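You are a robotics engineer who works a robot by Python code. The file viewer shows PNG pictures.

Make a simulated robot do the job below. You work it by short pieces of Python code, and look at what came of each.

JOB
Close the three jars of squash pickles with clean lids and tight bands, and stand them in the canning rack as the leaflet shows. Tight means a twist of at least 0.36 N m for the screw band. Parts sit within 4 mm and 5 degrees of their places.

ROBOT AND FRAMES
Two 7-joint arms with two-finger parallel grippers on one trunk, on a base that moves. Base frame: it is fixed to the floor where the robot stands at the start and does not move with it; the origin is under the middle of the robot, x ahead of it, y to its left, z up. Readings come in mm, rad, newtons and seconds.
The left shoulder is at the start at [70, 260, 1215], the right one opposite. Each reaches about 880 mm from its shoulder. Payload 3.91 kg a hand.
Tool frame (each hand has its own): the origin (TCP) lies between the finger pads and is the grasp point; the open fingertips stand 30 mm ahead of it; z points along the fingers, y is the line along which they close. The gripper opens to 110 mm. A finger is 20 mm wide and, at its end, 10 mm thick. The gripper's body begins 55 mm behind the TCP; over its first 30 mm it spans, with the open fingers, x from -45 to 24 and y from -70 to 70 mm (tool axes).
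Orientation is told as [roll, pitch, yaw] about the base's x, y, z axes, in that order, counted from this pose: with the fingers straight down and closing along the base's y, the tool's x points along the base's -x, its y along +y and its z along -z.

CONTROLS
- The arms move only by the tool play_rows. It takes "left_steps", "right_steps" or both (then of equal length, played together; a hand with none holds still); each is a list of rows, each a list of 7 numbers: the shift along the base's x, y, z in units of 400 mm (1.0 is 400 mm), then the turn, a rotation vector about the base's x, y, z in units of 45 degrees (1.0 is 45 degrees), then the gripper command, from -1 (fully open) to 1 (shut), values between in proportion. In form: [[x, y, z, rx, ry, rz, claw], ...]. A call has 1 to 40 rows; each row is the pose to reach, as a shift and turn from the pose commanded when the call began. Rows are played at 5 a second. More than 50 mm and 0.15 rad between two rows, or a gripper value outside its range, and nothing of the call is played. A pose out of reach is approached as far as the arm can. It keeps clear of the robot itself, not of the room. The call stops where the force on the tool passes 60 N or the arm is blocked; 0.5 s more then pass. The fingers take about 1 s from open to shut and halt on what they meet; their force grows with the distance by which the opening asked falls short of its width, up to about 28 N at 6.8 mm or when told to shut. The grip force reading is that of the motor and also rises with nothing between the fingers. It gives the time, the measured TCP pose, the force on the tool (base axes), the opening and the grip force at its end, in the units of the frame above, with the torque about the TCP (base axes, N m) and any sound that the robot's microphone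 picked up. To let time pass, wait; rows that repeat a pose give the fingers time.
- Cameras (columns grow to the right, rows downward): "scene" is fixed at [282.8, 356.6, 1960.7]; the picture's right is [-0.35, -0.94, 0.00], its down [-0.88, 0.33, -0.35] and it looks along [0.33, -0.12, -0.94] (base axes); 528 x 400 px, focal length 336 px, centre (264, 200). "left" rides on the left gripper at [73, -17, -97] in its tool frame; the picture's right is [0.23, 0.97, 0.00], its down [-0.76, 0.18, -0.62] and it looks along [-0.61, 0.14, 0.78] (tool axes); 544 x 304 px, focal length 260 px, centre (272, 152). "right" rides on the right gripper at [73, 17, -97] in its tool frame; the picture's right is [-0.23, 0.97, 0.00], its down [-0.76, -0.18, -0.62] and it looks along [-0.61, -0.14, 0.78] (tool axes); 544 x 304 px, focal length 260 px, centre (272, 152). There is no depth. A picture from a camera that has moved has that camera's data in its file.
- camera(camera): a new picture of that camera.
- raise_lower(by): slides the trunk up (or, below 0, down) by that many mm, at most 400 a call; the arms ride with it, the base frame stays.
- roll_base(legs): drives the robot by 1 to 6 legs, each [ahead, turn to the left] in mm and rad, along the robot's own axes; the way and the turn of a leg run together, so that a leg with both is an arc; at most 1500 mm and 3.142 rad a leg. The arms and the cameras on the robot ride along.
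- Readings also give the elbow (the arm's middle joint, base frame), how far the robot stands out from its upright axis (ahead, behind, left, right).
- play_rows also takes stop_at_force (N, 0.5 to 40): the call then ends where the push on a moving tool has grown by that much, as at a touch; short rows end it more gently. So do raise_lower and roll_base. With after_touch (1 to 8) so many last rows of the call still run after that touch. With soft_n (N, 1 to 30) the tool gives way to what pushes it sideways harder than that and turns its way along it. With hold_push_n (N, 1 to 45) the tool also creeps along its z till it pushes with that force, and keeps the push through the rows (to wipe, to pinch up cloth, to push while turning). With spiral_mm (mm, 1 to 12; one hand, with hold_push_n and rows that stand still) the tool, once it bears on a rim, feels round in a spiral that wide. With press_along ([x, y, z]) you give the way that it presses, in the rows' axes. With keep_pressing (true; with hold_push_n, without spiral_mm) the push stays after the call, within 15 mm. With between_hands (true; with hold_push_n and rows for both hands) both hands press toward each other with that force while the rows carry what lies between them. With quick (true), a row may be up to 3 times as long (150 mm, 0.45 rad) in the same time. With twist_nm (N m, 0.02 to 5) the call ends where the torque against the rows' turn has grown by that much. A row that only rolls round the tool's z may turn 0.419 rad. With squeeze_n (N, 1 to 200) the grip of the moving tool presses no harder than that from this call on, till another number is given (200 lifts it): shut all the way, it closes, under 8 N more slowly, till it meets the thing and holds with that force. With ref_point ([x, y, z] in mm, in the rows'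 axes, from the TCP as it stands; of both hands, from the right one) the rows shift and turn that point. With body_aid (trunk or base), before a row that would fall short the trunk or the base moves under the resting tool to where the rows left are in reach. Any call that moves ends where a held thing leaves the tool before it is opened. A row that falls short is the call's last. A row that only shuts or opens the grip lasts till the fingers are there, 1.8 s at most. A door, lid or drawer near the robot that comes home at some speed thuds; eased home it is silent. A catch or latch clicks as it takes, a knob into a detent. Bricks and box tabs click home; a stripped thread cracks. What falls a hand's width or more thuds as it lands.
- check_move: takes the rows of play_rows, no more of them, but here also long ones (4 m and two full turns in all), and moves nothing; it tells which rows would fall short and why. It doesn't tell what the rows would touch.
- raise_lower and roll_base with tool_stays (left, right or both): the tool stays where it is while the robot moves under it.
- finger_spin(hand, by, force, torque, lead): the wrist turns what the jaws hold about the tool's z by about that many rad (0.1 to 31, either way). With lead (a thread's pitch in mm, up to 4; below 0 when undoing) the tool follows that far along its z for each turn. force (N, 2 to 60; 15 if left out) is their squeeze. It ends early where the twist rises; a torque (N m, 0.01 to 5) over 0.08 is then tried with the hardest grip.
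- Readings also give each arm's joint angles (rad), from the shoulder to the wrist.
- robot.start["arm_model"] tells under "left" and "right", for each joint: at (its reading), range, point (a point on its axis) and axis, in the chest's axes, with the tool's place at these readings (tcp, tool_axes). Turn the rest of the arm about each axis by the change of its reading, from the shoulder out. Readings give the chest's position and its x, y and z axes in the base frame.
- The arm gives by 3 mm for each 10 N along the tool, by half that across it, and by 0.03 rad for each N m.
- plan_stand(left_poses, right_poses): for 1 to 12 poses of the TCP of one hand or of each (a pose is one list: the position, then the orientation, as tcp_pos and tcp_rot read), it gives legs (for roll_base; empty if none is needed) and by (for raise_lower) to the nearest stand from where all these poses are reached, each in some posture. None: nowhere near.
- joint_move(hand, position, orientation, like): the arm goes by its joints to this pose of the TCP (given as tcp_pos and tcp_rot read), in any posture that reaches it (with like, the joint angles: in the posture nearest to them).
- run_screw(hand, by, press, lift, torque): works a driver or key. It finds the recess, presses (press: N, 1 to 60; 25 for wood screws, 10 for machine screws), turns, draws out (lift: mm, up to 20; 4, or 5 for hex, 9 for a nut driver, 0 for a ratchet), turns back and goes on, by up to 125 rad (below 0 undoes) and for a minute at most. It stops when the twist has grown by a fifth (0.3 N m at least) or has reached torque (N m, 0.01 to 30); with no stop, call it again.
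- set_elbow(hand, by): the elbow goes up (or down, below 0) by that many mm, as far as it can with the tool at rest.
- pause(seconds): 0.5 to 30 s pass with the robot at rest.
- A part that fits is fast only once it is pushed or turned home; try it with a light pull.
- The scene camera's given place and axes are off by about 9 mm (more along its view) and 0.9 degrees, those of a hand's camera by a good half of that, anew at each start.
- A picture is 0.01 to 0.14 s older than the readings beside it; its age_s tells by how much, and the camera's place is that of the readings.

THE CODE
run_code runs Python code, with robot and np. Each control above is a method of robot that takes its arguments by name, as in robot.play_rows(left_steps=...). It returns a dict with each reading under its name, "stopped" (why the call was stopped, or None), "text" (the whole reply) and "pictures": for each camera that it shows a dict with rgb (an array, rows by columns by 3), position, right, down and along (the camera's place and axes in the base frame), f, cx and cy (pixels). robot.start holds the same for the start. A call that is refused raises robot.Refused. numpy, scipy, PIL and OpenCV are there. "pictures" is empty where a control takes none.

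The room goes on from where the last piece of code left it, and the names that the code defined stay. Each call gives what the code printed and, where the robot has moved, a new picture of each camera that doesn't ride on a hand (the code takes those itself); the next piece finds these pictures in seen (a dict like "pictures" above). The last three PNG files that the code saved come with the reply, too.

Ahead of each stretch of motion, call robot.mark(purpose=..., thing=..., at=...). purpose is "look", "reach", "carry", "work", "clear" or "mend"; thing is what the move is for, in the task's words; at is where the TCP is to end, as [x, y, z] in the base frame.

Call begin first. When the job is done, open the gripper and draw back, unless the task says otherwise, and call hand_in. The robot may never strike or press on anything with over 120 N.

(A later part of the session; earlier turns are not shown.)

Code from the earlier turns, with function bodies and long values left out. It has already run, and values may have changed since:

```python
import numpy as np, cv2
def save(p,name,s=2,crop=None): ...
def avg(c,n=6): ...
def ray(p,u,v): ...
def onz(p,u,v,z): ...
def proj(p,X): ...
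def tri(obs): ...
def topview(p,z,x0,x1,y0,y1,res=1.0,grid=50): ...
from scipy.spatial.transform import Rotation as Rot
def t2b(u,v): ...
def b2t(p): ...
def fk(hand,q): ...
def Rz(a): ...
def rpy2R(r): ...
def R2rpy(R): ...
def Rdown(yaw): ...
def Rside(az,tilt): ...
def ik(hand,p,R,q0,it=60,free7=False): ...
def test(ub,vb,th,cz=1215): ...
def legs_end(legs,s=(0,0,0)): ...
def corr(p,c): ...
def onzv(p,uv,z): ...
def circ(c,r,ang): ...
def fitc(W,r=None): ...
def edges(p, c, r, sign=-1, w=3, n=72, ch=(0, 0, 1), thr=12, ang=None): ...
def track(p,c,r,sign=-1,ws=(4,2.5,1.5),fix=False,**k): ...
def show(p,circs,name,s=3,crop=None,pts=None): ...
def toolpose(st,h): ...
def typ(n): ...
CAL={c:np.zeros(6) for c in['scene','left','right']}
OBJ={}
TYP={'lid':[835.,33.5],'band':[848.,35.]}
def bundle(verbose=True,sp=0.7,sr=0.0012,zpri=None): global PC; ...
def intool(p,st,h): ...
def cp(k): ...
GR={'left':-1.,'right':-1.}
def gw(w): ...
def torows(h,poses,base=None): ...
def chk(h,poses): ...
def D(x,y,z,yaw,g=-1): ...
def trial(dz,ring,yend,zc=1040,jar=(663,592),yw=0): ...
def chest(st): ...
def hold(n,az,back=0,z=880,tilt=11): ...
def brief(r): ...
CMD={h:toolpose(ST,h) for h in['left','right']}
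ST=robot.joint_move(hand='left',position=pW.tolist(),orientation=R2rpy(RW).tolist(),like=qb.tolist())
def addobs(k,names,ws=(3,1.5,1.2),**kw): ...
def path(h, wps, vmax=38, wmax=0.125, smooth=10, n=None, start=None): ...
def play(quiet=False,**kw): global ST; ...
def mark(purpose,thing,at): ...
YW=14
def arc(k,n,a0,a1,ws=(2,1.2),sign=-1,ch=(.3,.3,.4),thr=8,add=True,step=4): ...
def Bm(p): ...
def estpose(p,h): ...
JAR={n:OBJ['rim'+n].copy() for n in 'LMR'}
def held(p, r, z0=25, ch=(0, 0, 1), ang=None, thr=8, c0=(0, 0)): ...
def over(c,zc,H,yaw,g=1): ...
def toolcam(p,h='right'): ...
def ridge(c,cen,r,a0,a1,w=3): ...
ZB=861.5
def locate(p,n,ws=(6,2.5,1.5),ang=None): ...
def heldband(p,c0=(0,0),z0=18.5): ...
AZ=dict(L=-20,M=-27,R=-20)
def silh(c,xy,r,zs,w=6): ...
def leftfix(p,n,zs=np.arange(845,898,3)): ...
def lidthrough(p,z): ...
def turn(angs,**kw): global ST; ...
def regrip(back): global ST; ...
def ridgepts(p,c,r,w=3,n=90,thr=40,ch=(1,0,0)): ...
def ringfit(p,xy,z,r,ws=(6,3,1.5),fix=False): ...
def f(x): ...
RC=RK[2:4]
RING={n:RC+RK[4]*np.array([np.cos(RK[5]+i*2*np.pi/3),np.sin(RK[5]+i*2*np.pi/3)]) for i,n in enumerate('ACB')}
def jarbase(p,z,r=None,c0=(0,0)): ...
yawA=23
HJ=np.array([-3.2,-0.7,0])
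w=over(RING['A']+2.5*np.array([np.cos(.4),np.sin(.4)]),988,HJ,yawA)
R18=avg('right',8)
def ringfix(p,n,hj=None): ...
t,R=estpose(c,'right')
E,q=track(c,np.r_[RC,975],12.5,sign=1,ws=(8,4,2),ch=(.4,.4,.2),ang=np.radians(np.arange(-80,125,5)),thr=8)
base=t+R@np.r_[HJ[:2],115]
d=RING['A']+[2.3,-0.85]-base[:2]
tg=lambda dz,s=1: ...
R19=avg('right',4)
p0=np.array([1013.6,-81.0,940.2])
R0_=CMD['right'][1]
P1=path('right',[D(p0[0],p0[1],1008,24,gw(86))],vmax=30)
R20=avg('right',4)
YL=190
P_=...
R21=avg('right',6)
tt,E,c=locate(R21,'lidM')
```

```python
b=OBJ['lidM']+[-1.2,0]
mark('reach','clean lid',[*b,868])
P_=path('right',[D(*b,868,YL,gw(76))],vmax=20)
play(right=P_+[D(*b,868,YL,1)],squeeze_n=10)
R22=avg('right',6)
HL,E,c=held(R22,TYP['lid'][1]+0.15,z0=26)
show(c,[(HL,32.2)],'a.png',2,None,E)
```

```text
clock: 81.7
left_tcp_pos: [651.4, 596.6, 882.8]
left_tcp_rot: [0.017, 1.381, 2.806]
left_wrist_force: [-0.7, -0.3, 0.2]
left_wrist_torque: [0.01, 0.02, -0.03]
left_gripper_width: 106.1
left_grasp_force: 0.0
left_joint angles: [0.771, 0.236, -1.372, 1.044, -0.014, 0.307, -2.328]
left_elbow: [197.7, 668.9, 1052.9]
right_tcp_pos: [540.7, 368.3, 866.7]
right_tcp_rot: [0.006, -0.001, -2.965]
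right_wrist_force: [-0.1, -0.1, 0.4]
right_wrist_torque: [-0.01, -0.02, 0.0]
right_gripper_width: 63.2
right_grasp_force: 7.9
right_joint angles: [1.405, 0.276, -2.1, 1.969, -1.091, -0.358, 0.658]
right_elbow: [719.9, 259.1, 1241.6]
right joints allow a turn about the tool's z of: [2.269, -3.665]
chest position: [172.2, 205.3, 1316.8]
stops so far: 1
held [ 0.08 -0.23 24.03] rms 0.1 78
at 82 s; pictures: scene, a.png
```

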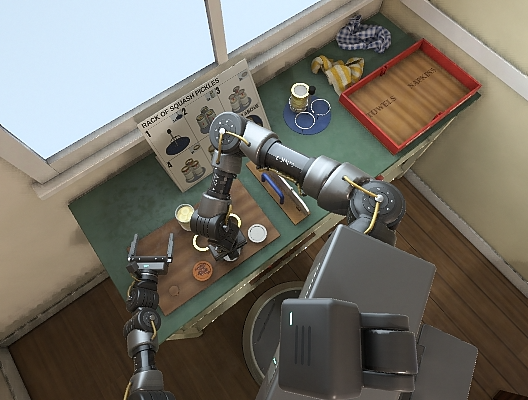

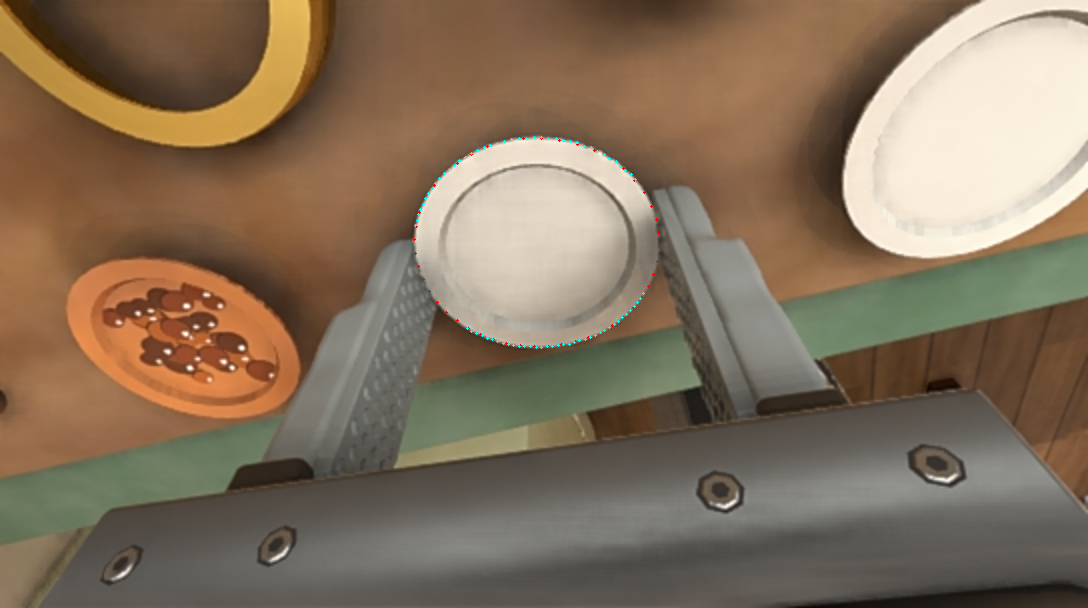

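```python
YP=275
mark('carry','clean lid',over(JAR['M'],926.5,HL,YP)[0])
w=over(JAR['M'],942,HL,YP)
P_=path('right',[D(b[0]+3,b[1]+2,905,YL+5,1),D(605,410,982,YL+40,1),D(w[0][0]-12,w[0][1]-8,984,YP-4,1),w],vmax=32,wmax=0.135,smooth=12);print(len(P_));chk('right',P_)
play(right=P_)
R23=avg('right',8)
def jarfix(p,n):
    c=corr(p,CAL['right']);t,R=estpose(c,'right');zt=(t[2]+ST['right_tcp_pos'][2])/2
    jb,E=jarbase(p,zt-832)
    Rm=Rot.from_matrix([R,rpy2R(ST['right_tcp_rot'])]).mean().as_matrix()
    rim=np.r_[jb[1][:2],zt-832]+Rm.T@[0,0,94]
    ct=toolcam(p);Ei,qi=track(ct,rim,28,sign=1,ws=(2.5,1.5),ch=(0,0,1),ang=np.radians(np.arange(-40,60,3)),thr=4,fix=True)
    print('base',jb[0].round(2),jb[1].round(2),jb[2],'-> rim',rim.round(2),'rim inner',None if qi is None else (qi.round(2),len(Ei)),'tcp',t.round(1),'cmd',CMD['right'][0].round(1),R2rpy(R).round(3))
    show(ct,[(rim,31)],'a.png',7,(180,10,370,190),E if Ei is None else np.r_[E,Ei]);return rim
rim=jarfix(R23,'M');HL2,E,c=held(R23,TYP['lid'][1]+0.15,z0=24)
```

```text
14
every row is in reach
clock: 85.0
left_tcp_pos: [651.3, 596.1, 882.2]
left_tcp_rot: [0.017, 1.381, 2.806]
left_wrist_force: [-1.0, 0.5, 0.3]
left_wrist_torque: [0.0, 0.02, 0.0]
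left_gripper_width: 106.1
left_grasp_force: 0.0
left_joint angles: [0.775, 0.243, -1.37, 1.058, -0.016, 0.297, -2.325]
left_elbow: [195.1, 671.3, 1050.0]
right_tcp_pos: [697.0, 464.7, 964.5]
right_tcp_rot: [0.003, 0.001, -1.482]
right_wrist_force: [0.2, 0.9, 0.2]
right_wrist_torque: [0.0, 0.0, -0.02]
right_gripper_width: 63.2
right_grasp_force: 8.5
right_joint angles: [1.719, 0.278, -2.192, 1.534, -0.995, 0.161, -1.211]
right_elbow: [723.5, 259.0, 1351.8]
right joints allow a turn about the tool's z of: [4.363, -1.92]
chest position: [172.8, 203.9, 1313.4]
stops so far: 1
base [ 0.87 -1.02 34.06] [ 0.94 -1.01 34.  ] 64 -> rim [ 1.01 -0.86 37.71] rim inner (array([ 0.87, -0.31, 28.  ]), 20) tcp [696.7 465.1 962.9] cmd [697.6 465.6 966. ] [ 0.     0.    -1.477]
held [-0.16 -0.35 24.27] rms 0.13 75
at 85 s; pictures: scene, a.png
```

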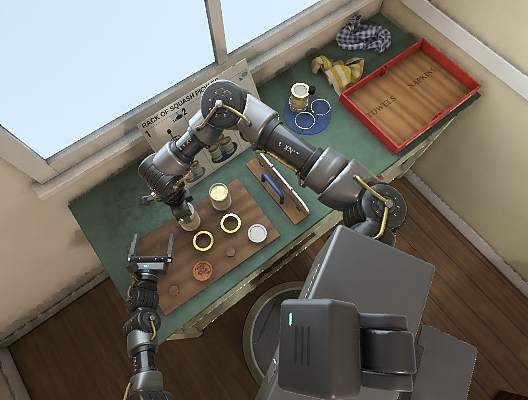

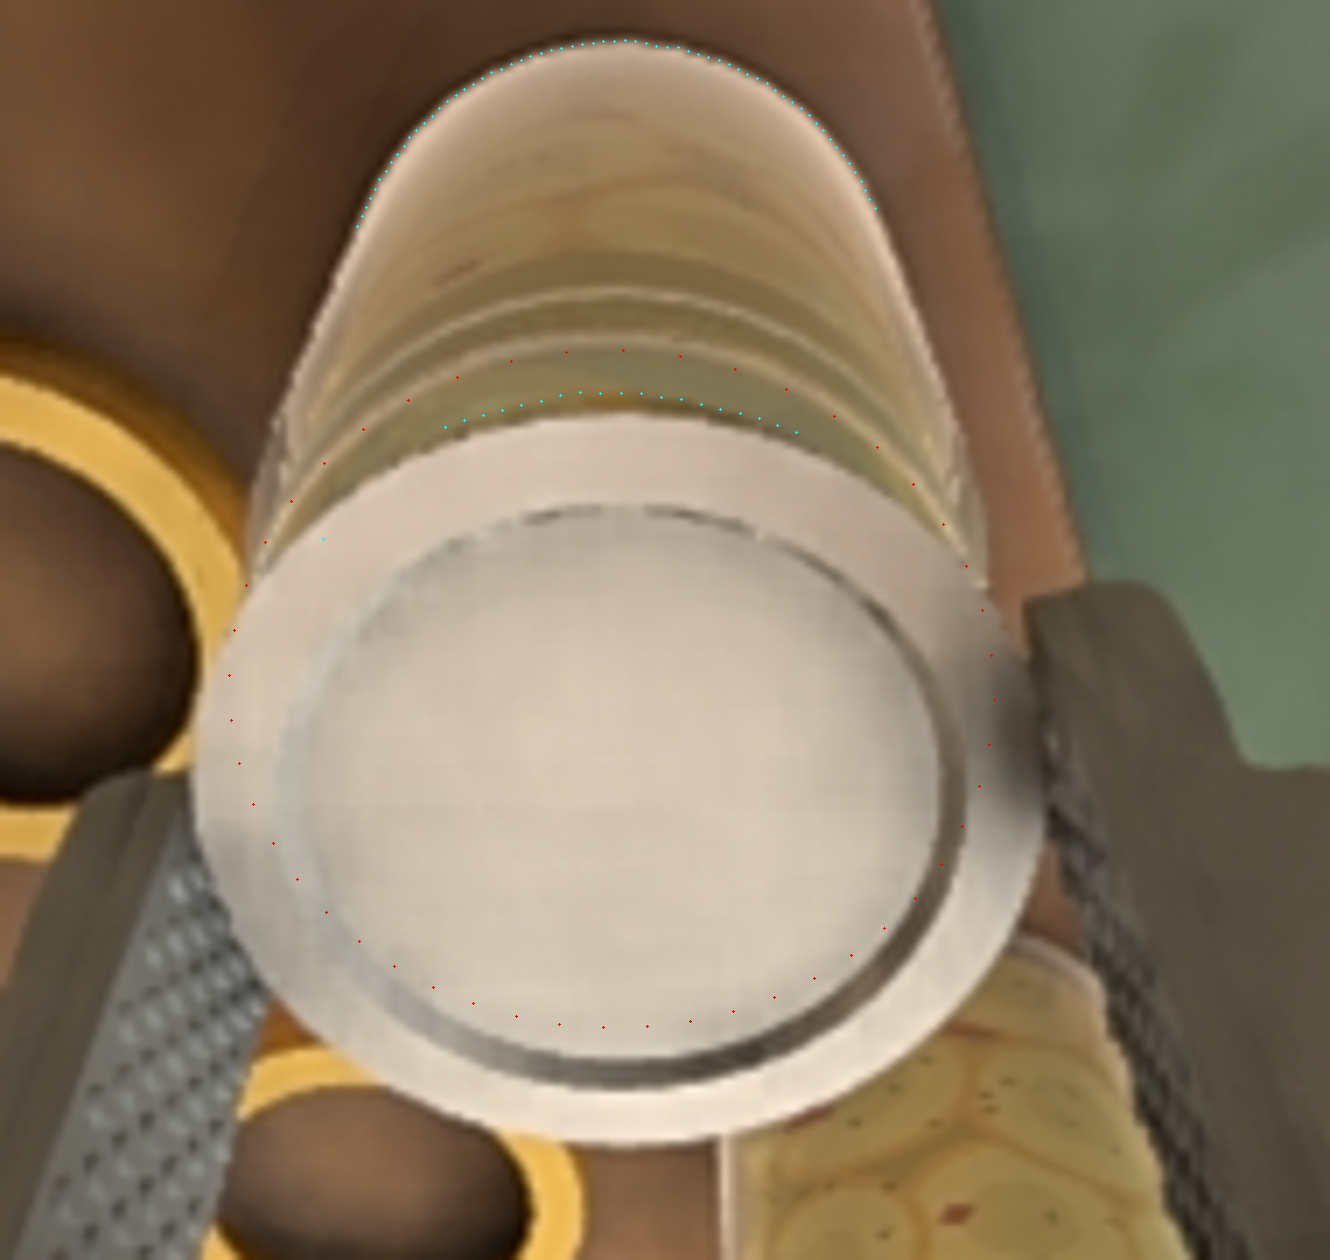

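```python
p0,R0_=CMD['right'];d=R0_@np.array([1.1,-0.65,0])
mark('carry','clean lid',[p0[0]+d[0],p0[1]+d[1],950.5])
tg=lambda dz:(p0+[d[0],d[1],dz],R0_,1)
play(right=[tg(-2),tg(-5),tg(-8),tg(-11),tg(-13),tg(-15)],stop_at_force=3)
R24=avg('right',6);rim=jarfix(R24,'M');HL2,E,c=held(R24,TYP['lid'][1]+0.15,z0=24)
```

```text
clock: 86.4
left_tcp_pos: [651.5, 595.9, 882.1]
left_tcp_rot: [0.017, 1.381, 2.807]
left_wrist_force: [1.0, 0.5, -0.2]
left_wrist_torque: [0.02, -0.01, 0.01]
left_gripper_width: 106.1
left_grasp_force: 0.1
left_joint angles: [0.775, 0.243, -1.37, 1.058, -0.016, 0.297, -2.325]
left_elbow: [196.5, 668.8, 1048.9]
right_tcp_pos: [696.5, 467.8, 958.2]
right_tcp_rot: [0.003, 0.001, -1.483]
right_wrist_force: [0.2, 0.0, 0.7]
right_wrist_torque: [0.02, -0.01, 0.01]
right_gripper_width: 63.2
right_grasp_force: 8.4
right_joint angles: [1.705, 0.269, -2.192, 1.515, -0.99, 0.157, -1.216]
right_elbow: [721.1, 266.1, 1344.5]
right joints allow a turn about the tool's z of: [4.363, -1.92]
chest position: [173.0, 203.7, 1313.3]
stops so far: 1
stopped in row 5 (right hand): the force on the tool changed by as much as was asked; the commanded pose now lies on the row's line, as far along as the tool got
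base [-2.24 -1.37 34.22] [-1.98 -1.32 34.  ] 64 -> rim [-1.98 -1.14 32.66] rim inner None tcp [696.2 467.7 959.1] cmd [696.5 467.8 958.2] [ 1.000e-03 -1.000e-03 -1.481e+00]
held [-0.27 -0.32 24.43] rms 0.09 76
at 86 s; pictures: scene, a.png
```

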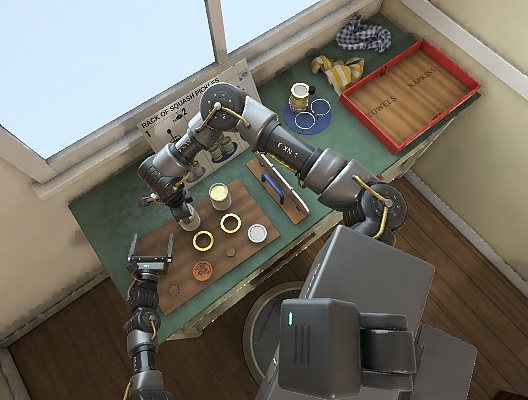

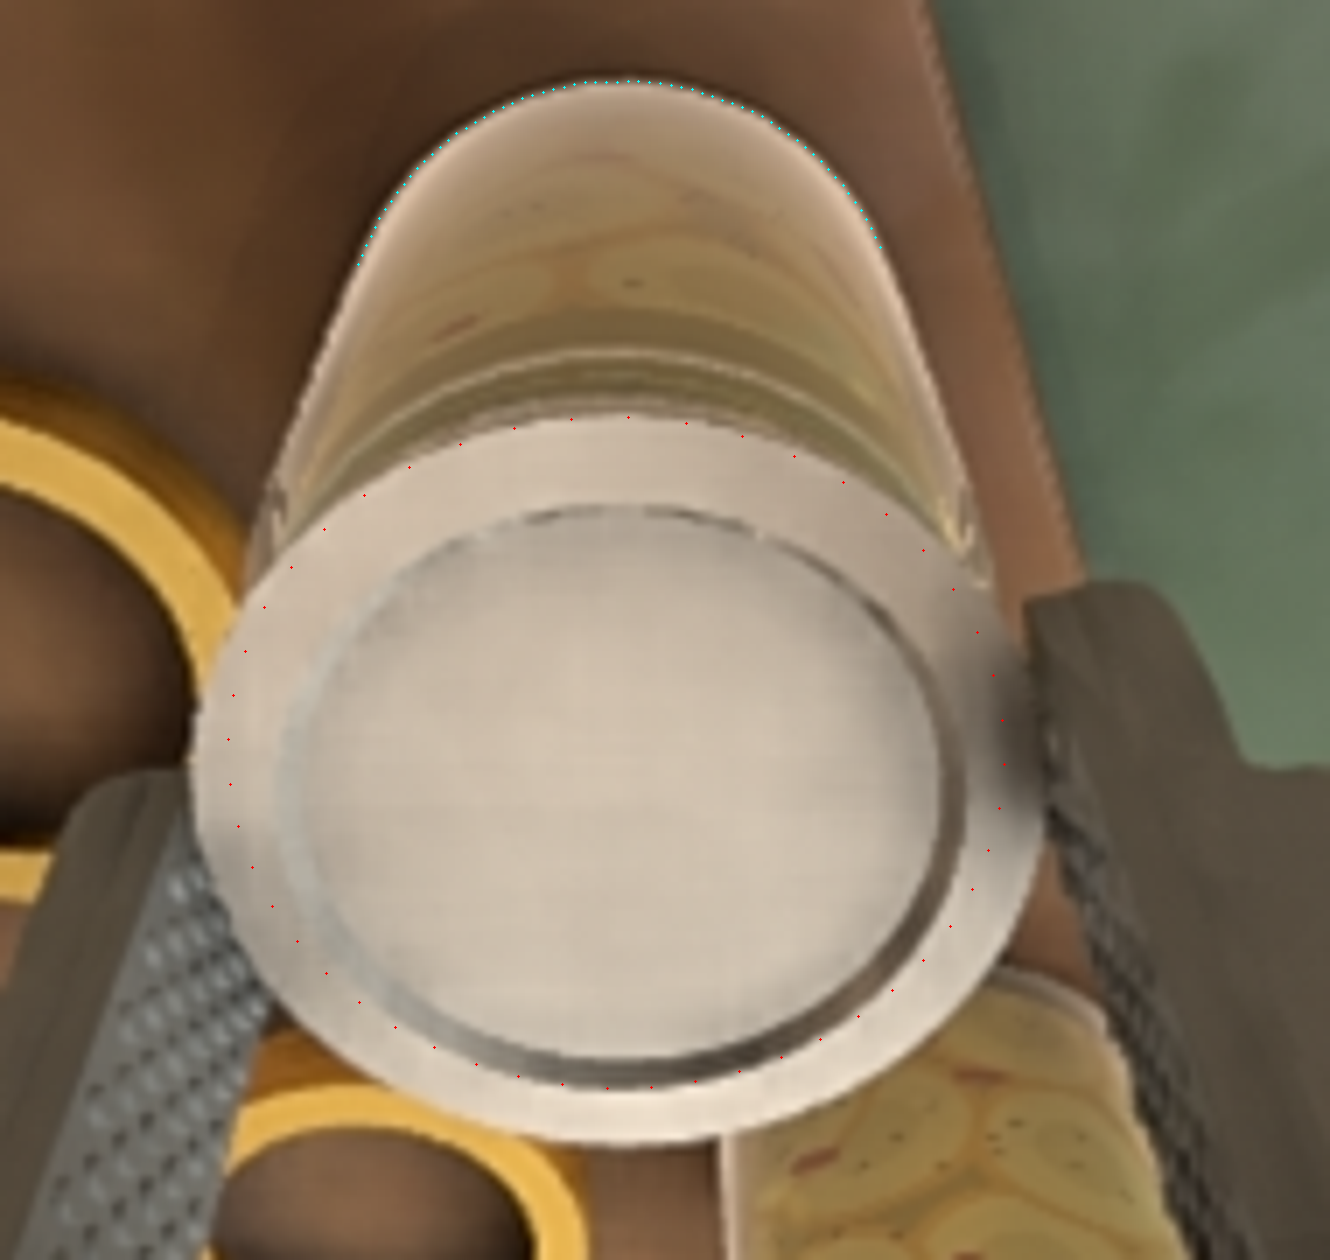

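```python
p0,R0_=CMD['right'];d=R0_@np.array([-1.3,-0.95,0])
mark('carry','clean lid',[p0[0]+d[0],p0[1]+d[1],950.5])
tg=lambda dz:(p0+[d[0],d[1],dz],R0_,1)
play(right=[tg(0),tg(-2),tg(-4),tg(-6),tg(-8),tg(-9.5)],stop_at_force=3)
R24=avg('right',6);rim=jarfix(R24,'M');HL2,E,c=held(R24,TYP['lid'][1]+0.15,z0=24)
```

```text
clock: 88.4
left_tcp_pos: [651.5, 596.0, 882.0]
left_tcp_rot: [0.017, 1.381, 2.807]
left_wrist_force: [0.5, 0.0, -0.8]
left_wrist_torque: [0.0, 0.04, -0.01]
left_gripper_width: 106.1
left_grasp_force: 0.1
left_joint angles: [0.775, 0.243, -1.37, 1.058, -0.016, 0.297, -2.325]
left_elbow: [191.5, 670.2, 1053.8]
right_tcp_pos: [698.4, 465.1, 951.5]
right_tcp_rot: [0.003, 0.001, -1.483]
right_wrist_force: [0.7, 0.0, -0.3]
right_wrist_torque: [0.0, 0.03, 0.0]
right_gripper_width: 63.2
right_grasp_force: 8.1
right_joint angles: [1.691, 0.271, -2.196, 1.515, -0.983, 0.143, -1.218]
right_elbow: [723.7, 264.0, 1340.1]
right joints allow a turn about the tool's z of: [4.363, -1.92]
chest position: [173.0, 203.7, 1313.3]
stops so far: 1
stopped in row 6 (right hand): the force on the tool changed by as much as was asked; the commanded pose now lies on the row's line, as far along as the tool got
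base [ 3.000e-02 -5.200e-01  3.416e+01] [ 0.21 -0.49 34.  ] 64 -> rim [ 0.29 -0.26 24.94] rim inner None tcp [695.2 465.9 950.4] cmd [698.4 465.1 951.5] [ 2.00e-03  1.00e-03 -1.48e+00]
held [-0.15 -0.29 24.11] rms 0.09 76
at 88 s; pictures: scene, a.png
```

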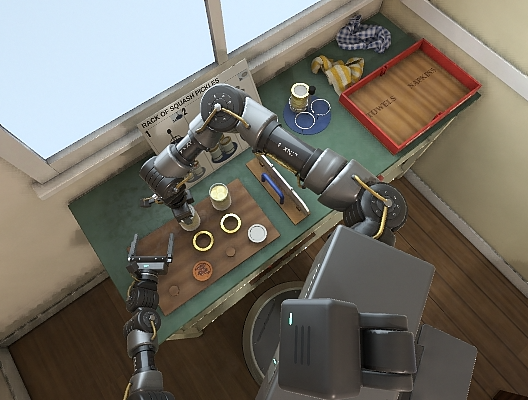

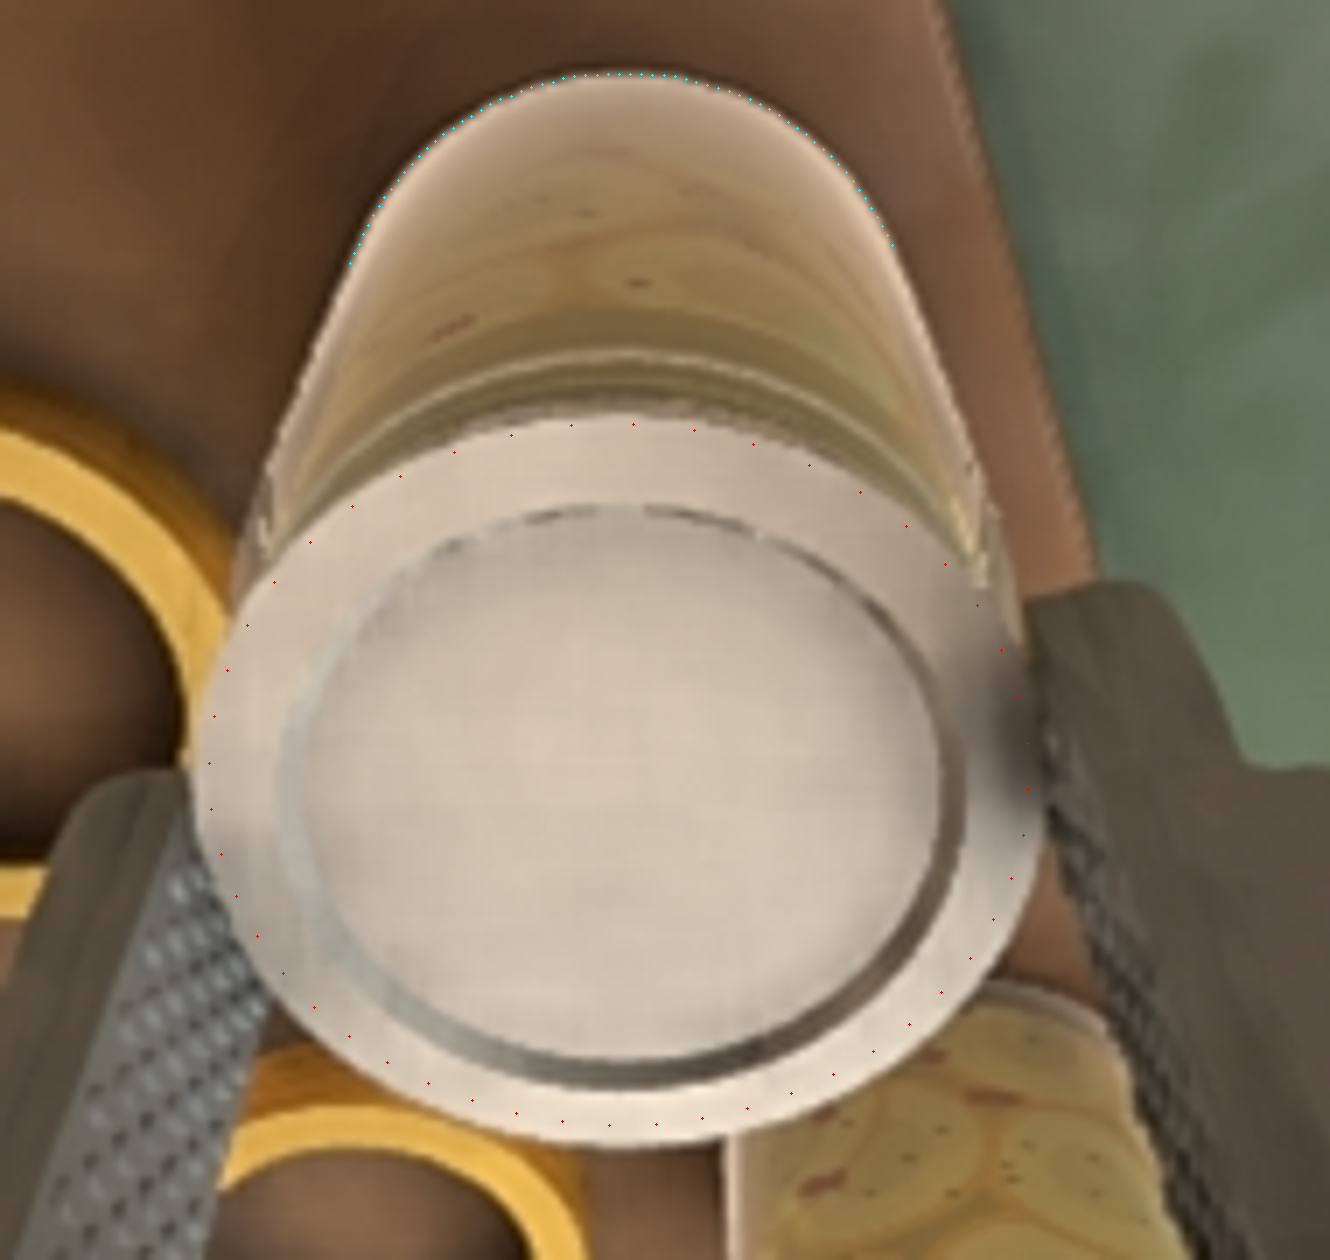

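```python
CMD['right']=(np.array([697.2,465.6,951.0]),Rdown(np.radians(YP)))
p0,R0_=CMD['right']
mark('clear','clean lid',p0+[0,0,25])
play(right=[(p0,R0_,gw(80))],quiet=True)
mark('reach','screw band',[*OBJ['bandM'],ZB])
P_=path('right',[D(p0[0]-2,p0[1],984,YP+12,gw(86)),D(OBJ['bandM'][0]+3,OBJ['bandM'][1]+1,976,345,gw(88)),D(*OBJ['bandM'],895,374,gw(88))],vmax=28,wmax=0.14,smooth=8);print(len(P_));chk('right',P_)
play(right=P_)
R25=avg('right',6);L25=avg('left',3)
tt,E,c=locate(R25,'bandM')
show(c,[],'a.png',2,None,E);save(L25,'b.png',2)
```

```text
15
every row is in reach
clock: 92.6
left_tcp_pos: [651.6, 596.0, 882.1]
left_tcp_rot: [0.018, 1.381, 2.807]
left_wrist_force: [-0.9, 0.5, 0.8]
left_wrist_torque: [0.0, 0.0, 0.02]
left_gripper_width: 106.1
left_grasp_force: 0.0
left_joint angles: [0.778, 0.248, -1.37, 1.075, -0.019, 0.286, -2.323]
left_elbow: [195.0, 671.8, 1048.0]
right_tcp_pos: [610.8, 442.1, 893.0]
right_tcp_rot: [-0.005, 0.001, 0.244]
right_wrist_force: [-0.3, 0.6, -0.6]
right_wrist_torque: [0.01, 0.0, -0.01]
right_gripper_width: 87.4
right_grasp_force: 0.0
right_joint angles: [1.609, 0.195, -2.243, 1.709, -0.909, -0.045, -2.712]
right_elbow: [704.1, 285.1, 1306.4]
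right joints allow a turn about the tool's z of: [5.934, -0.349]
chest position: [171.6, 204.7, 1309.9]
stops so far: 1
bandM seen [610.8 445.3  34.7] free z [611.2 445.3 842.3] 71 tcp est [609.  443.5 893.4] -> [609.3 441.8 893.4] cmd [611.2 443.6 895. ] [-0.003 -0.001  0.248]
at 93 s; pictures: scene, a.png, b.png
```

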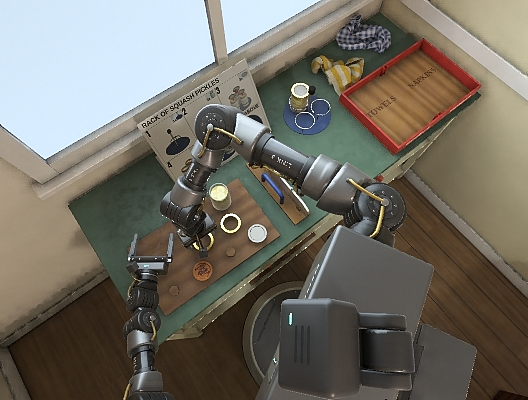

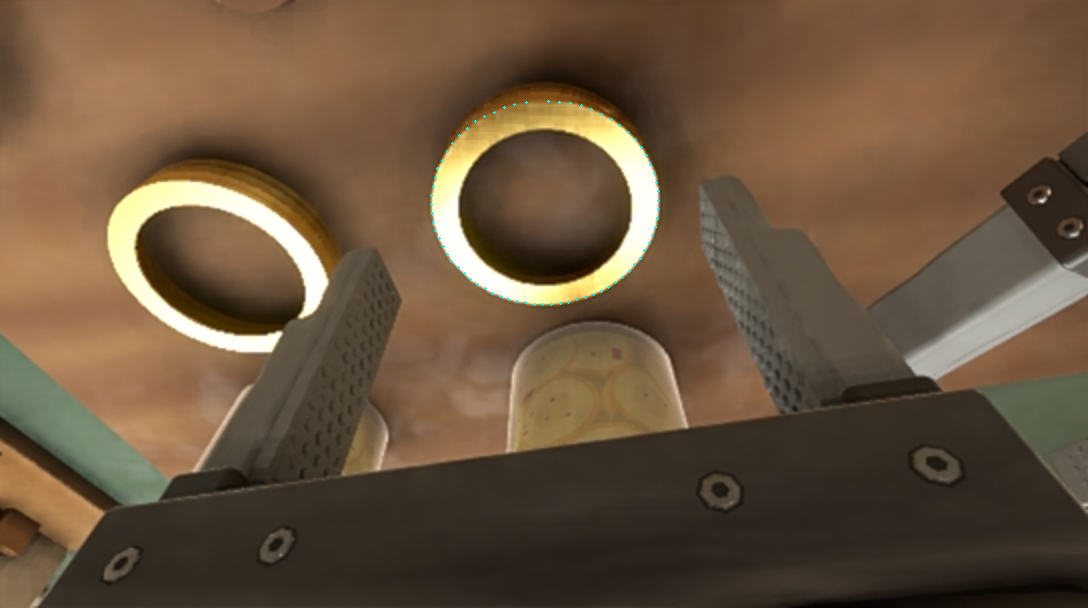

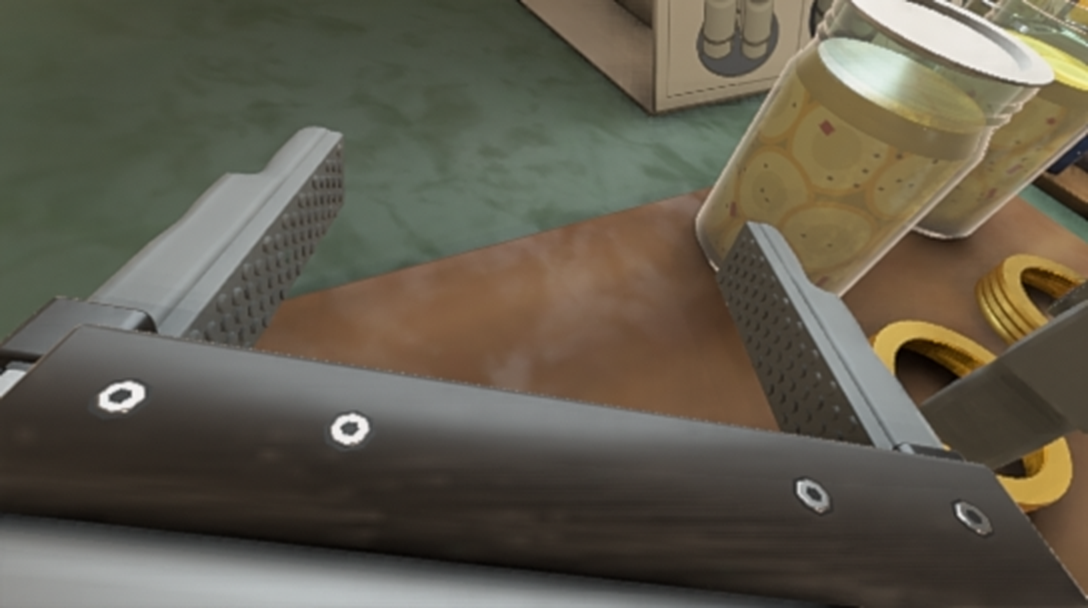

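```python
b=OBJ['bandM']+[0.8,1.0]
mark('reach','screw band',[*b,ZB])
P_=path('right',[D(*b,ZB+1.5,YW,gw(80))],vmax=20)
play(right=P_+[D(*b,ZB+1.5,YW,1)],squeeze_n=200)
R26=avg('right',6)
HB,E,c=heldband(R26,z0=19)
show(c,[],'a.png',2,None,E)
```

```text
clock: 94.9
left_tcp_pos: [651.5, 596.1, 882.1]
left_tcp_rot: [0.02, 1.382, 2.809]
left_wrist_force: [-0.2, -0.8, 0.0]
left_wrist_torque: [-0.03, 0.0, -0.03]
left_gripper_width: 106.1
left_grasp_force: 0.0
left_joint angles: [0.778, 0.248, -1.37, 1.075, -0.019, 0.286, -2.323]
left_elbow: [195.0, 671.8, 1048.0]
right_tcp_pos: [612.8, 442.4, 861.9]
right_tcp_rot: [0.001, 0.001, 0.243]
right_wrist_force: [-0.5, 0.9, 0.4]
right_wrist_torque: [0.06, -0.02, -0.03]
right_gripper_width: 70.6
right_grasp_force: 28.1
right_joint angles: [1.543, 0.18, -2.264, 1.641, -0.874, -0.073, -2.751]
right_elbow: [706.8, 295.2, 1278.7]
right joints allow a turn about the tool's z of: [5.934, -0.349]
chest position: [171.5, 204.9, 1309.9]
stops so far: 1
inner [-0.92 -0.11 26.57] 90 outer [-1.17 -0.19 34.53] 71
band [-0.81 -0.08 18.83]
at 95 s; pictures: scene, a.png
```

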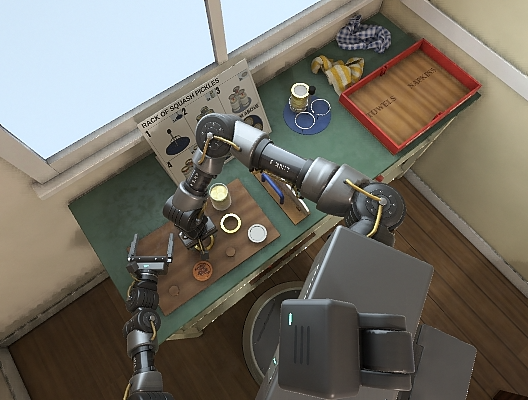

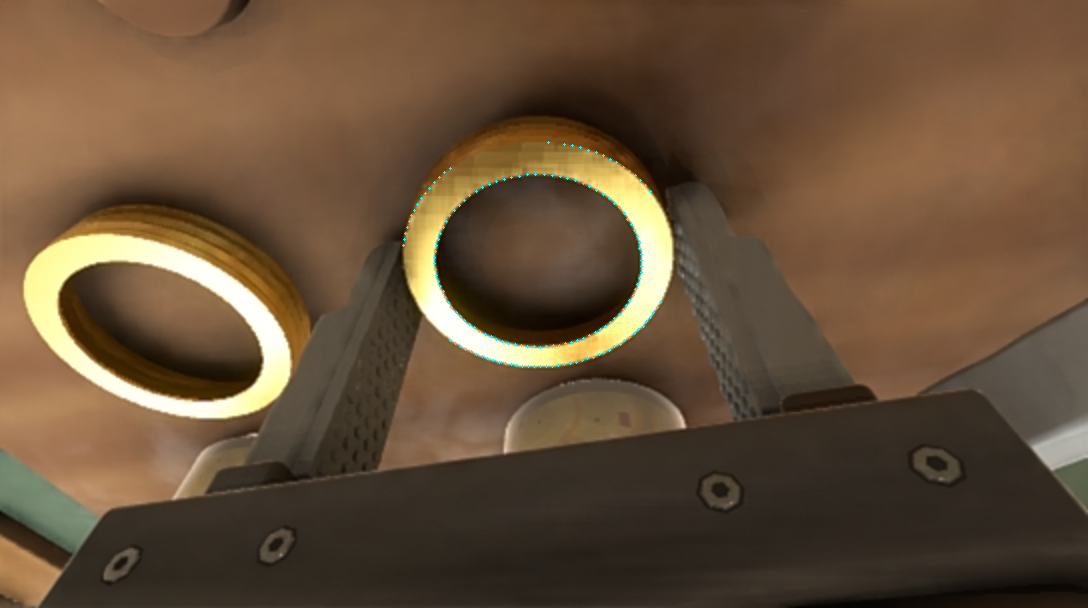

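```python
def bandover(n,b,HB):
    w=over(JAR[n],976,np.r_[HB[:2],0],YW);mark('carry','screw band',w[0])
    Pr=path('right',[D(*b,940,YW,1),D(b[0]+20,b[1]+5,992,YW,1),D(w[0][0]-8,w[0][1]-2,995,YW,1),w],vmax=26,smooth=12)
    ph,Rh=hold(n,AZ[n],back=50);p0,R0_=CMD['left']
    mid=0.5*(p0+ph)-14*Rh[:,2];Rm=Rot.from_matrix([R0_,Rh]).mean().as_matrix()
    Pl=path('left',[(mid,Rm,-1),(ph,Rh,-1)],vmax=20,smooth=25)
    Pl=[(p0,R0_,GR['left'])]*4+Pl
    cl=min(np.linalg.norm((p+R@[0,y,z])[:2]-JAR[n])-34 for p,R,g in Pl for y in(-66,-55,55,66) for z in(30,15,0));print(len(Pr),len(Pl),'finger clearance',round(cl,1))
    m=max(len(Pr),len(Pl));Pr+=[Pr[-1]]*(m-len(Pr));Pl+=[Pl[-1]]*(m-len(Pl))
    ph2,_=hold(n,AZ[n])
    txt=robot.check_move(left_steps=torows('left',Pl+[(ph2,Rh,-1)]),right_steps=torows('right',Pr+[Pr[-1]]))['text'];print(txt)
    assert 'every row' in txt and cl>8
    play(left=Pl,right=Pr)
bandover('M',b,HB)
R27=avg('right',3);L27=avg('left',6);off=leftfix(L27,'M',zs=np.arange(850,898,3))
save(R27,'a.png',2);show(corr(L27,CAL['left']),[(np.r_[JAR['M'],z],34) for z in(832,870,903)],'b.png',2)
```

```text
11 12 finger clearance 24.4
every row is in reach
clock: 97.8
left_tcp_pos: [639.5, 495.1, 891.6]
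left_tcp_rot: [0.012, 1.381, 2.677]
left_wrist_force: [-0.2, 0.3, 0.5]
left_wrist_torque: [0.0, 0.02, 0.0]
left_gripper_width: 109.0
left_grasp_force: 0.0
left_joint angles: [0.744, 0.222, -1.433, 1.265, -0.028, 0.161, -2.367]
left_elbow: [193.1, 657.7, 1037.0]
right_tcp_pos: [695.9, 463.5, 975.3]
right_tcp_rot: [-0.001, 0.001, 0.243]
right_wrist_force: [0.3, 0.1, 0.2]
right_wrist_torque: [0.02, 0.0, 0.03]
right_gripper_width: 70.6
right_grasp_force: 27.9
right_joint angles: [1.765, 0.269, -2.22, 1.557, -0.976, 0.194, -2.911]
right_elbow: [724.1, 265.6, 1361.8]
left joints allow a turn about the tool's z of: [1.396, -4.189]
right joints allow a turn about the tool's z of: [6.109, -0.175]
chest position: [171.6, 205.0, 1309.9]
stops so far: 1
jar [697.5 465.9] 33.9 in tool [-0.5 -0.7 64. ] tcp est [641.6 494.1 892.7] cmd [639.7 495.1 892.6] [0.013 1.379 2.676]
at 98 s; pictures: scene, a.png, b.png
```

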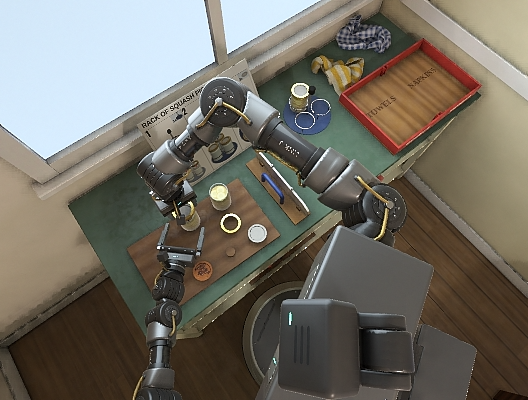

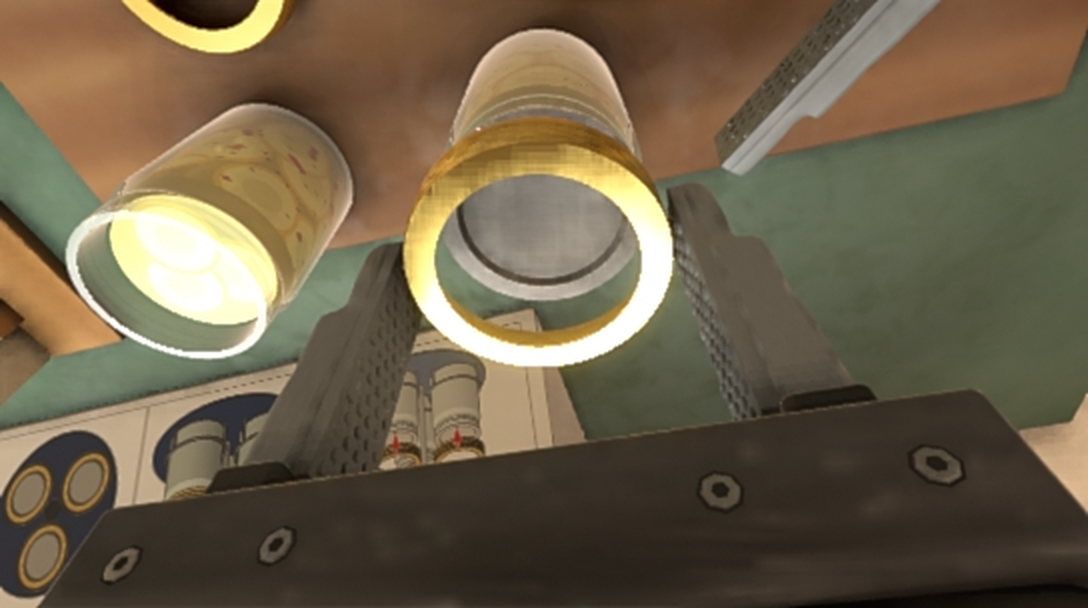

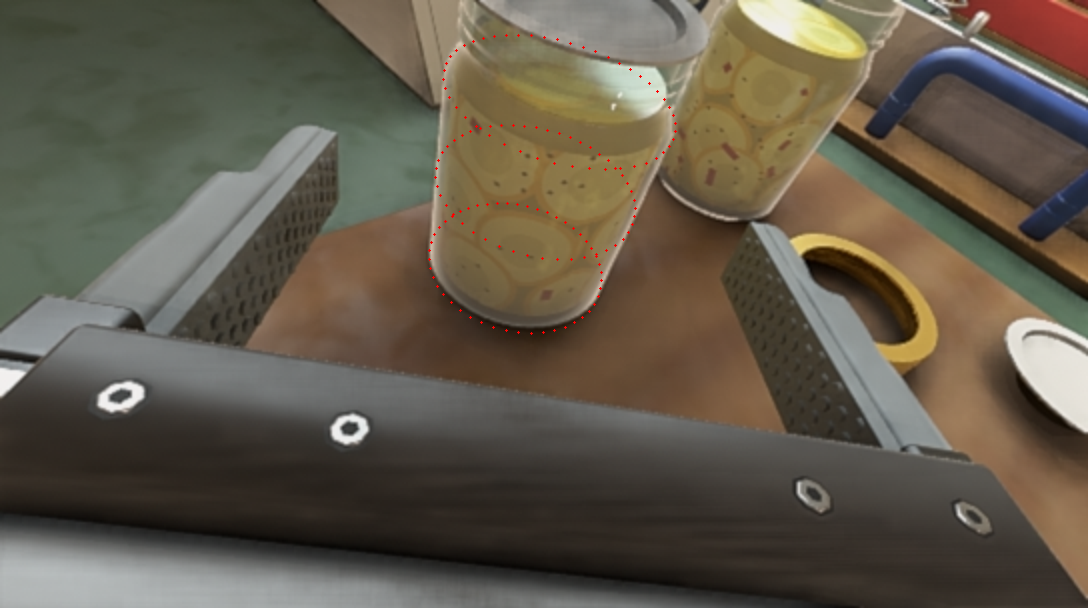

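```python
def gripjar(off):
    p0,R0_=CMD['left'];pg=p0+R0_@np.array([0,off[1]*0.7,50])
    mark('reach','jar (to hold it)',pg)
    play(left=path('left',[(pg,R0_,gw(84))],vmax=18)+[(pg,R0_,1)],squeeze_n=200)
def bandfix():
    p=avg('right',6);HB,E,c=heldband(p,z0=19)
    t,R=estpose(corr(p,CAL['right']),'right');zt=(t[2]+ST['right_tcp_pos'][2])/2
    q,E2,c=lidthrough(p,zt-926.5);print('base',jarbase(p,zt-832)[0],t.round(1),R2rpy(R).round(4),'cmd',CMD['right'][0].round(1))
    show(c,[(np.r_[q,zt-926.5],32.2)],'a.png',6,(180,10,370,190),E2);return HB,q
gripjar(off)
HB,q=bandfix()
```

```text
clock: 100.3
left_tcp_pos: [685.6, 474.2, 881.4]
left_tcp_rot: [0.021, 1.383, 2.69]
left_wrist_force: [-0.6, 0.1, 1.2]
left_wrist_torque: [-0.04, -0.01, -0.01]
left_gripper_width: 67.2
left_grasp_force: 27.4
left_joint angles: [0.764, 0.063, -1.436, 1.038, -0.024, 0.227, -2.367]
left_elbow: [241.2, 620.2, 1040.6]
right_tcp_pos: [695.7, 463.3, 975.4]
right_tcp_rot: [-0.001, 0.001, 0.243]
right_wrist_force: [0.4, -0.2, -0.2]
right_wrist_torque: [0.03, 0.0, -0.04]
right_gripper_width: 70.6
right_grasp_force: 28.2
right_joint angles: [1.765, 0.269, -2.22, 1.557, -0.976, 0.194, -2.909]
right_elbow: [724.1, 265.6, 1361.8]
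left joints allow a turn about the tool's z of: [1.571, -3.142]
chest position: [171.5, 204.7, 1309.9]
stops so far: 1
inner [-0.81 -0.12 26.6 ] 89 outer [-1.23 -0.12 34.55] 64
band [-0.64 -0.08 18.74]
lid [-2.87  2.25 32.2 ] free [-2.9   2.24 32.17] 53
base (array([-1.67435649,  2.29556185, 33.79872542]), array([-1.97569713,  2.34568158, 34.        ]), 54) [694.2 465.5 975.1] [ 0.001  -0.0029  0.2454] cmd [696.6 465.5 976. ]
at 100 s; pictures: scene, a.png
```

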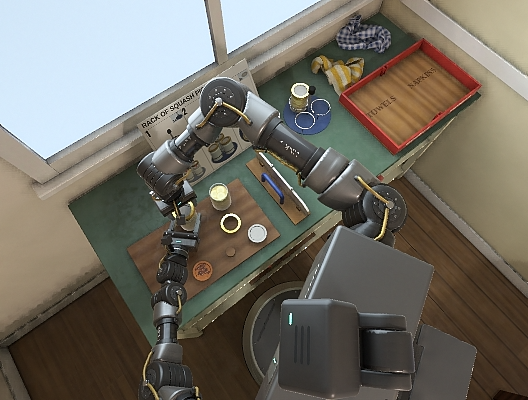

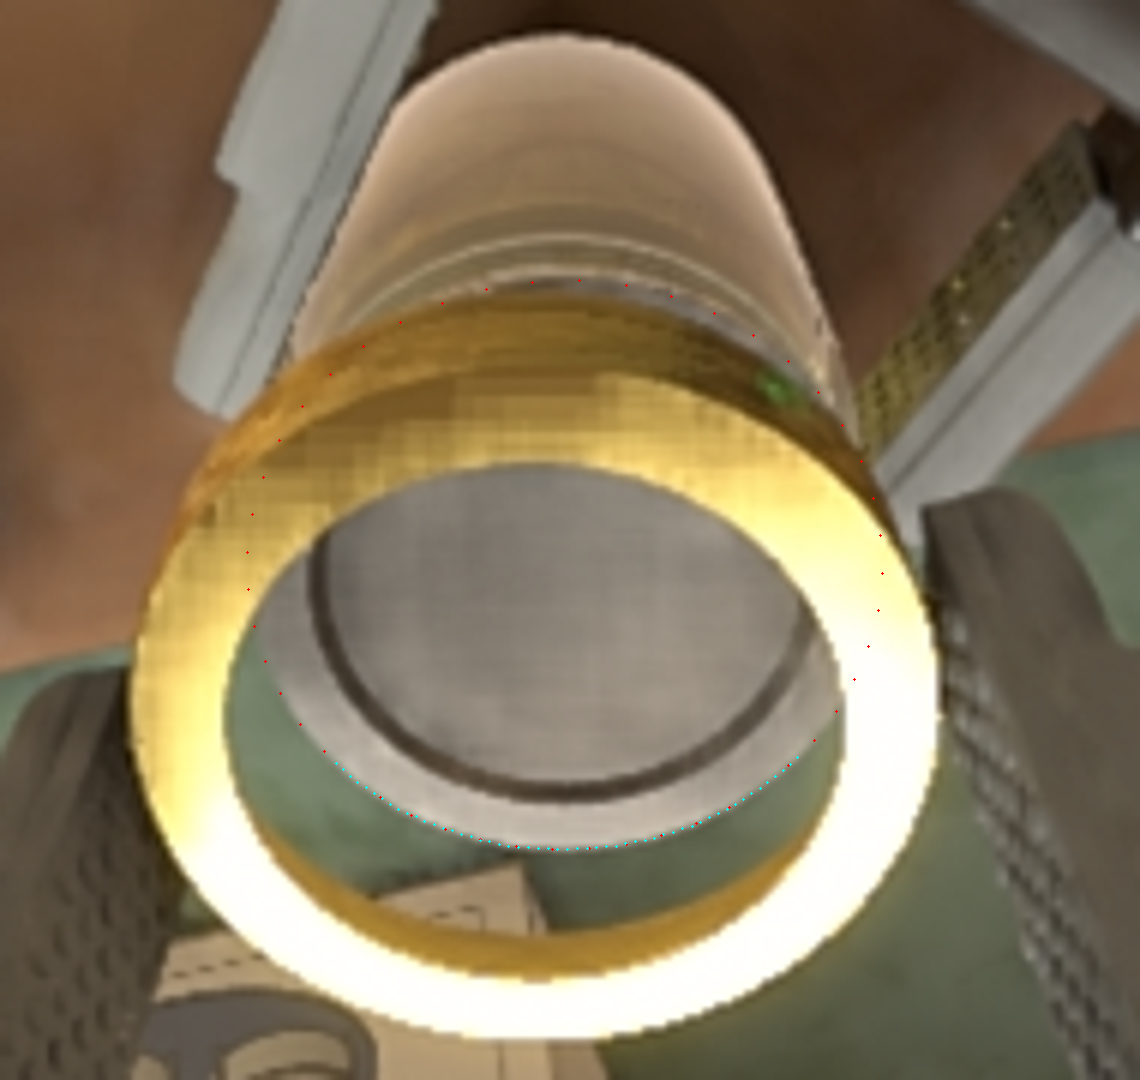

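```python
def shift(dxy,dzs,**kw):
    p0,R0_=CMD['right'];d=R0_@np.array([dxy[0],dxy[1],0])
    return play(right=[(p0+[d[0],d[1],dz],R0_,1) for dz in dzs],**kw)
mark('carry','screw band',[*JAR['M'],953])
shift((-1.7,2.4),[-4,-8,-11],quiet=True)
HB,q=bandfix()
```

```text
inner [-0.76 -0.11 26.54] 89 outer [-1.2  -0.11 34.54] 64
band [-0.74 -0.1  18.97]
lid [-2.78 -5.26 32.2 ] free [-6.72 -5.56 29.55] 10
base (array([-0.68604177, -0.61028783, 33.92519588]), array([-0.83254467, -0.52053696, 34.        ]), 58) [695.1 470.3 965.5] [ 0.0015 -0.0019  0.2459] cmd [697.6 468.3 965. ]
at 101 s; pictures: scene, a.png
```

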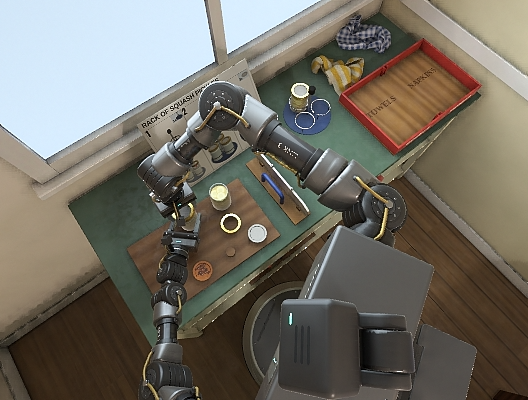

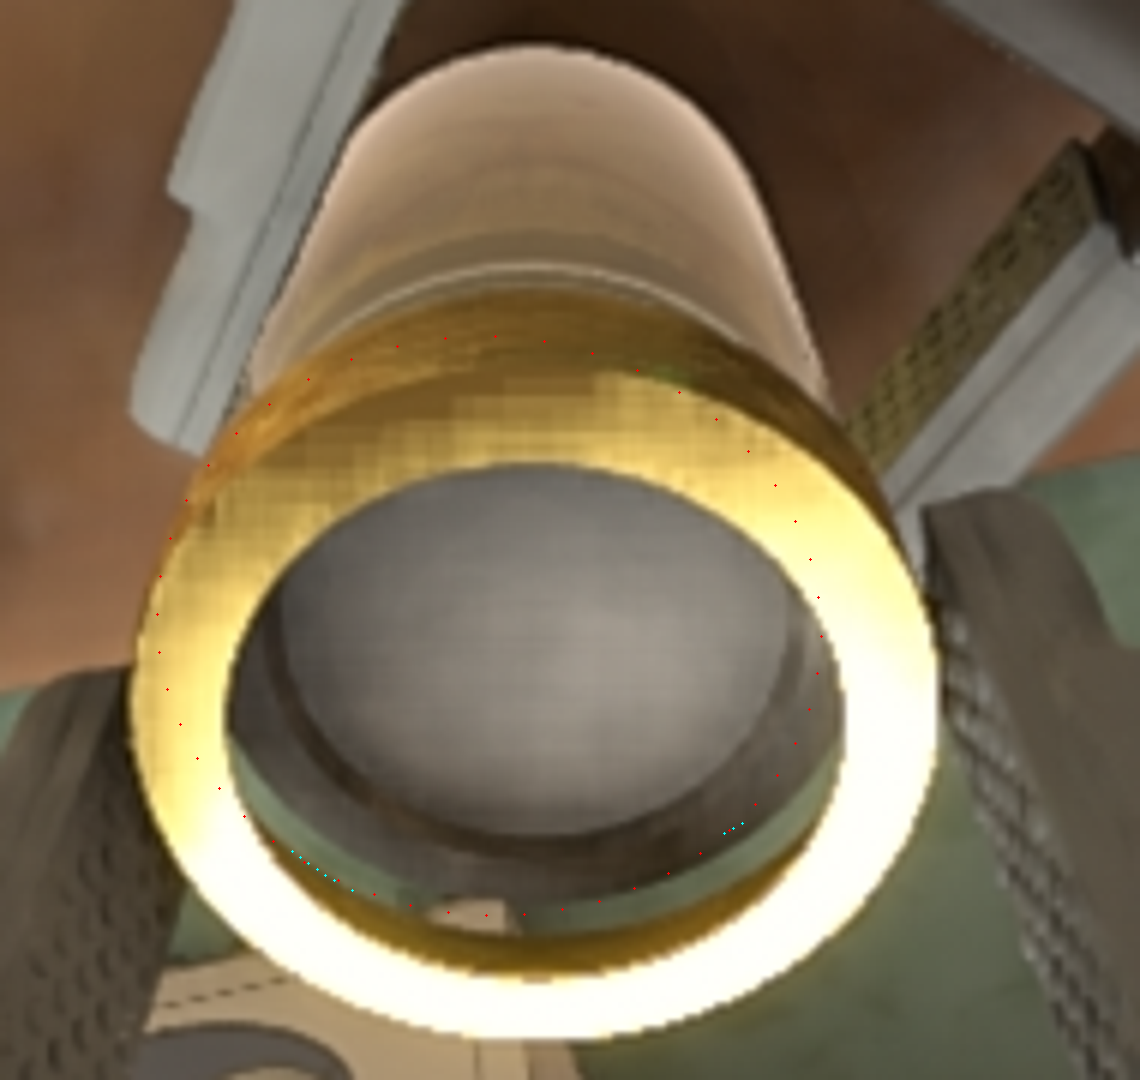

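```python
mark('carry','screw band',[*JAR['M'],953])
shift((-0.5,-0.3),[-3,-6,-9,-12,-15,-17],stop_at_force=4)
R28=avg('right',3);L28=avg('left',3)
save(R28,'a.png',4,(170,10,380,190));save(L28,'b.png',4,(180,0,460,170))
```

```text
clock: 102.9
left_tcp_pos: [685.6, 474.2, 881.3]
left_tcp_rot: [0.023, 1.384, 2.692]
left_wrist_force: [0.5, -0.2, -0.8]
left_wrist_torque: [-0.08, -0.05, -0.01]
left_gripper_width: 67.2
left_grasp_force: 28.6
left_joint angles: [0.764, 0.063, -1.436, 1.035, -0.023, 0.23, -2.367]
left_elbow: [241.2, 620.2, 1040.6]
right_tcp_pos: [698.3, 467.7, 953.1]
right_tcp_rot: [0.001, 0.001, 0.243]
right_wrist_force: [-0.7, -0.2, 0.1]
right_wrist_torque: [0.02, 0.03, -0.02]
right_gripper_width: 70.6
right_grasp_force: 28.3
right_joint angles: [1.721, 0.255, -2.232, 1.515, -0.953, 0.178, -2.927]
right_elbow: [718.7, 268.1, 1348.3]
right joints allow a turn about the tool's z of: [6.109, -0.175]
chest position: [171.4, 204.5, 1309.8]
stops so far: 1
stopped in row 6 (right hand): the force on the tool changed by as much as was asked; the commanded pose now lies on the row's line, as far along as the tool got
at 103 s; pictures: scene, a.png, b.png
```

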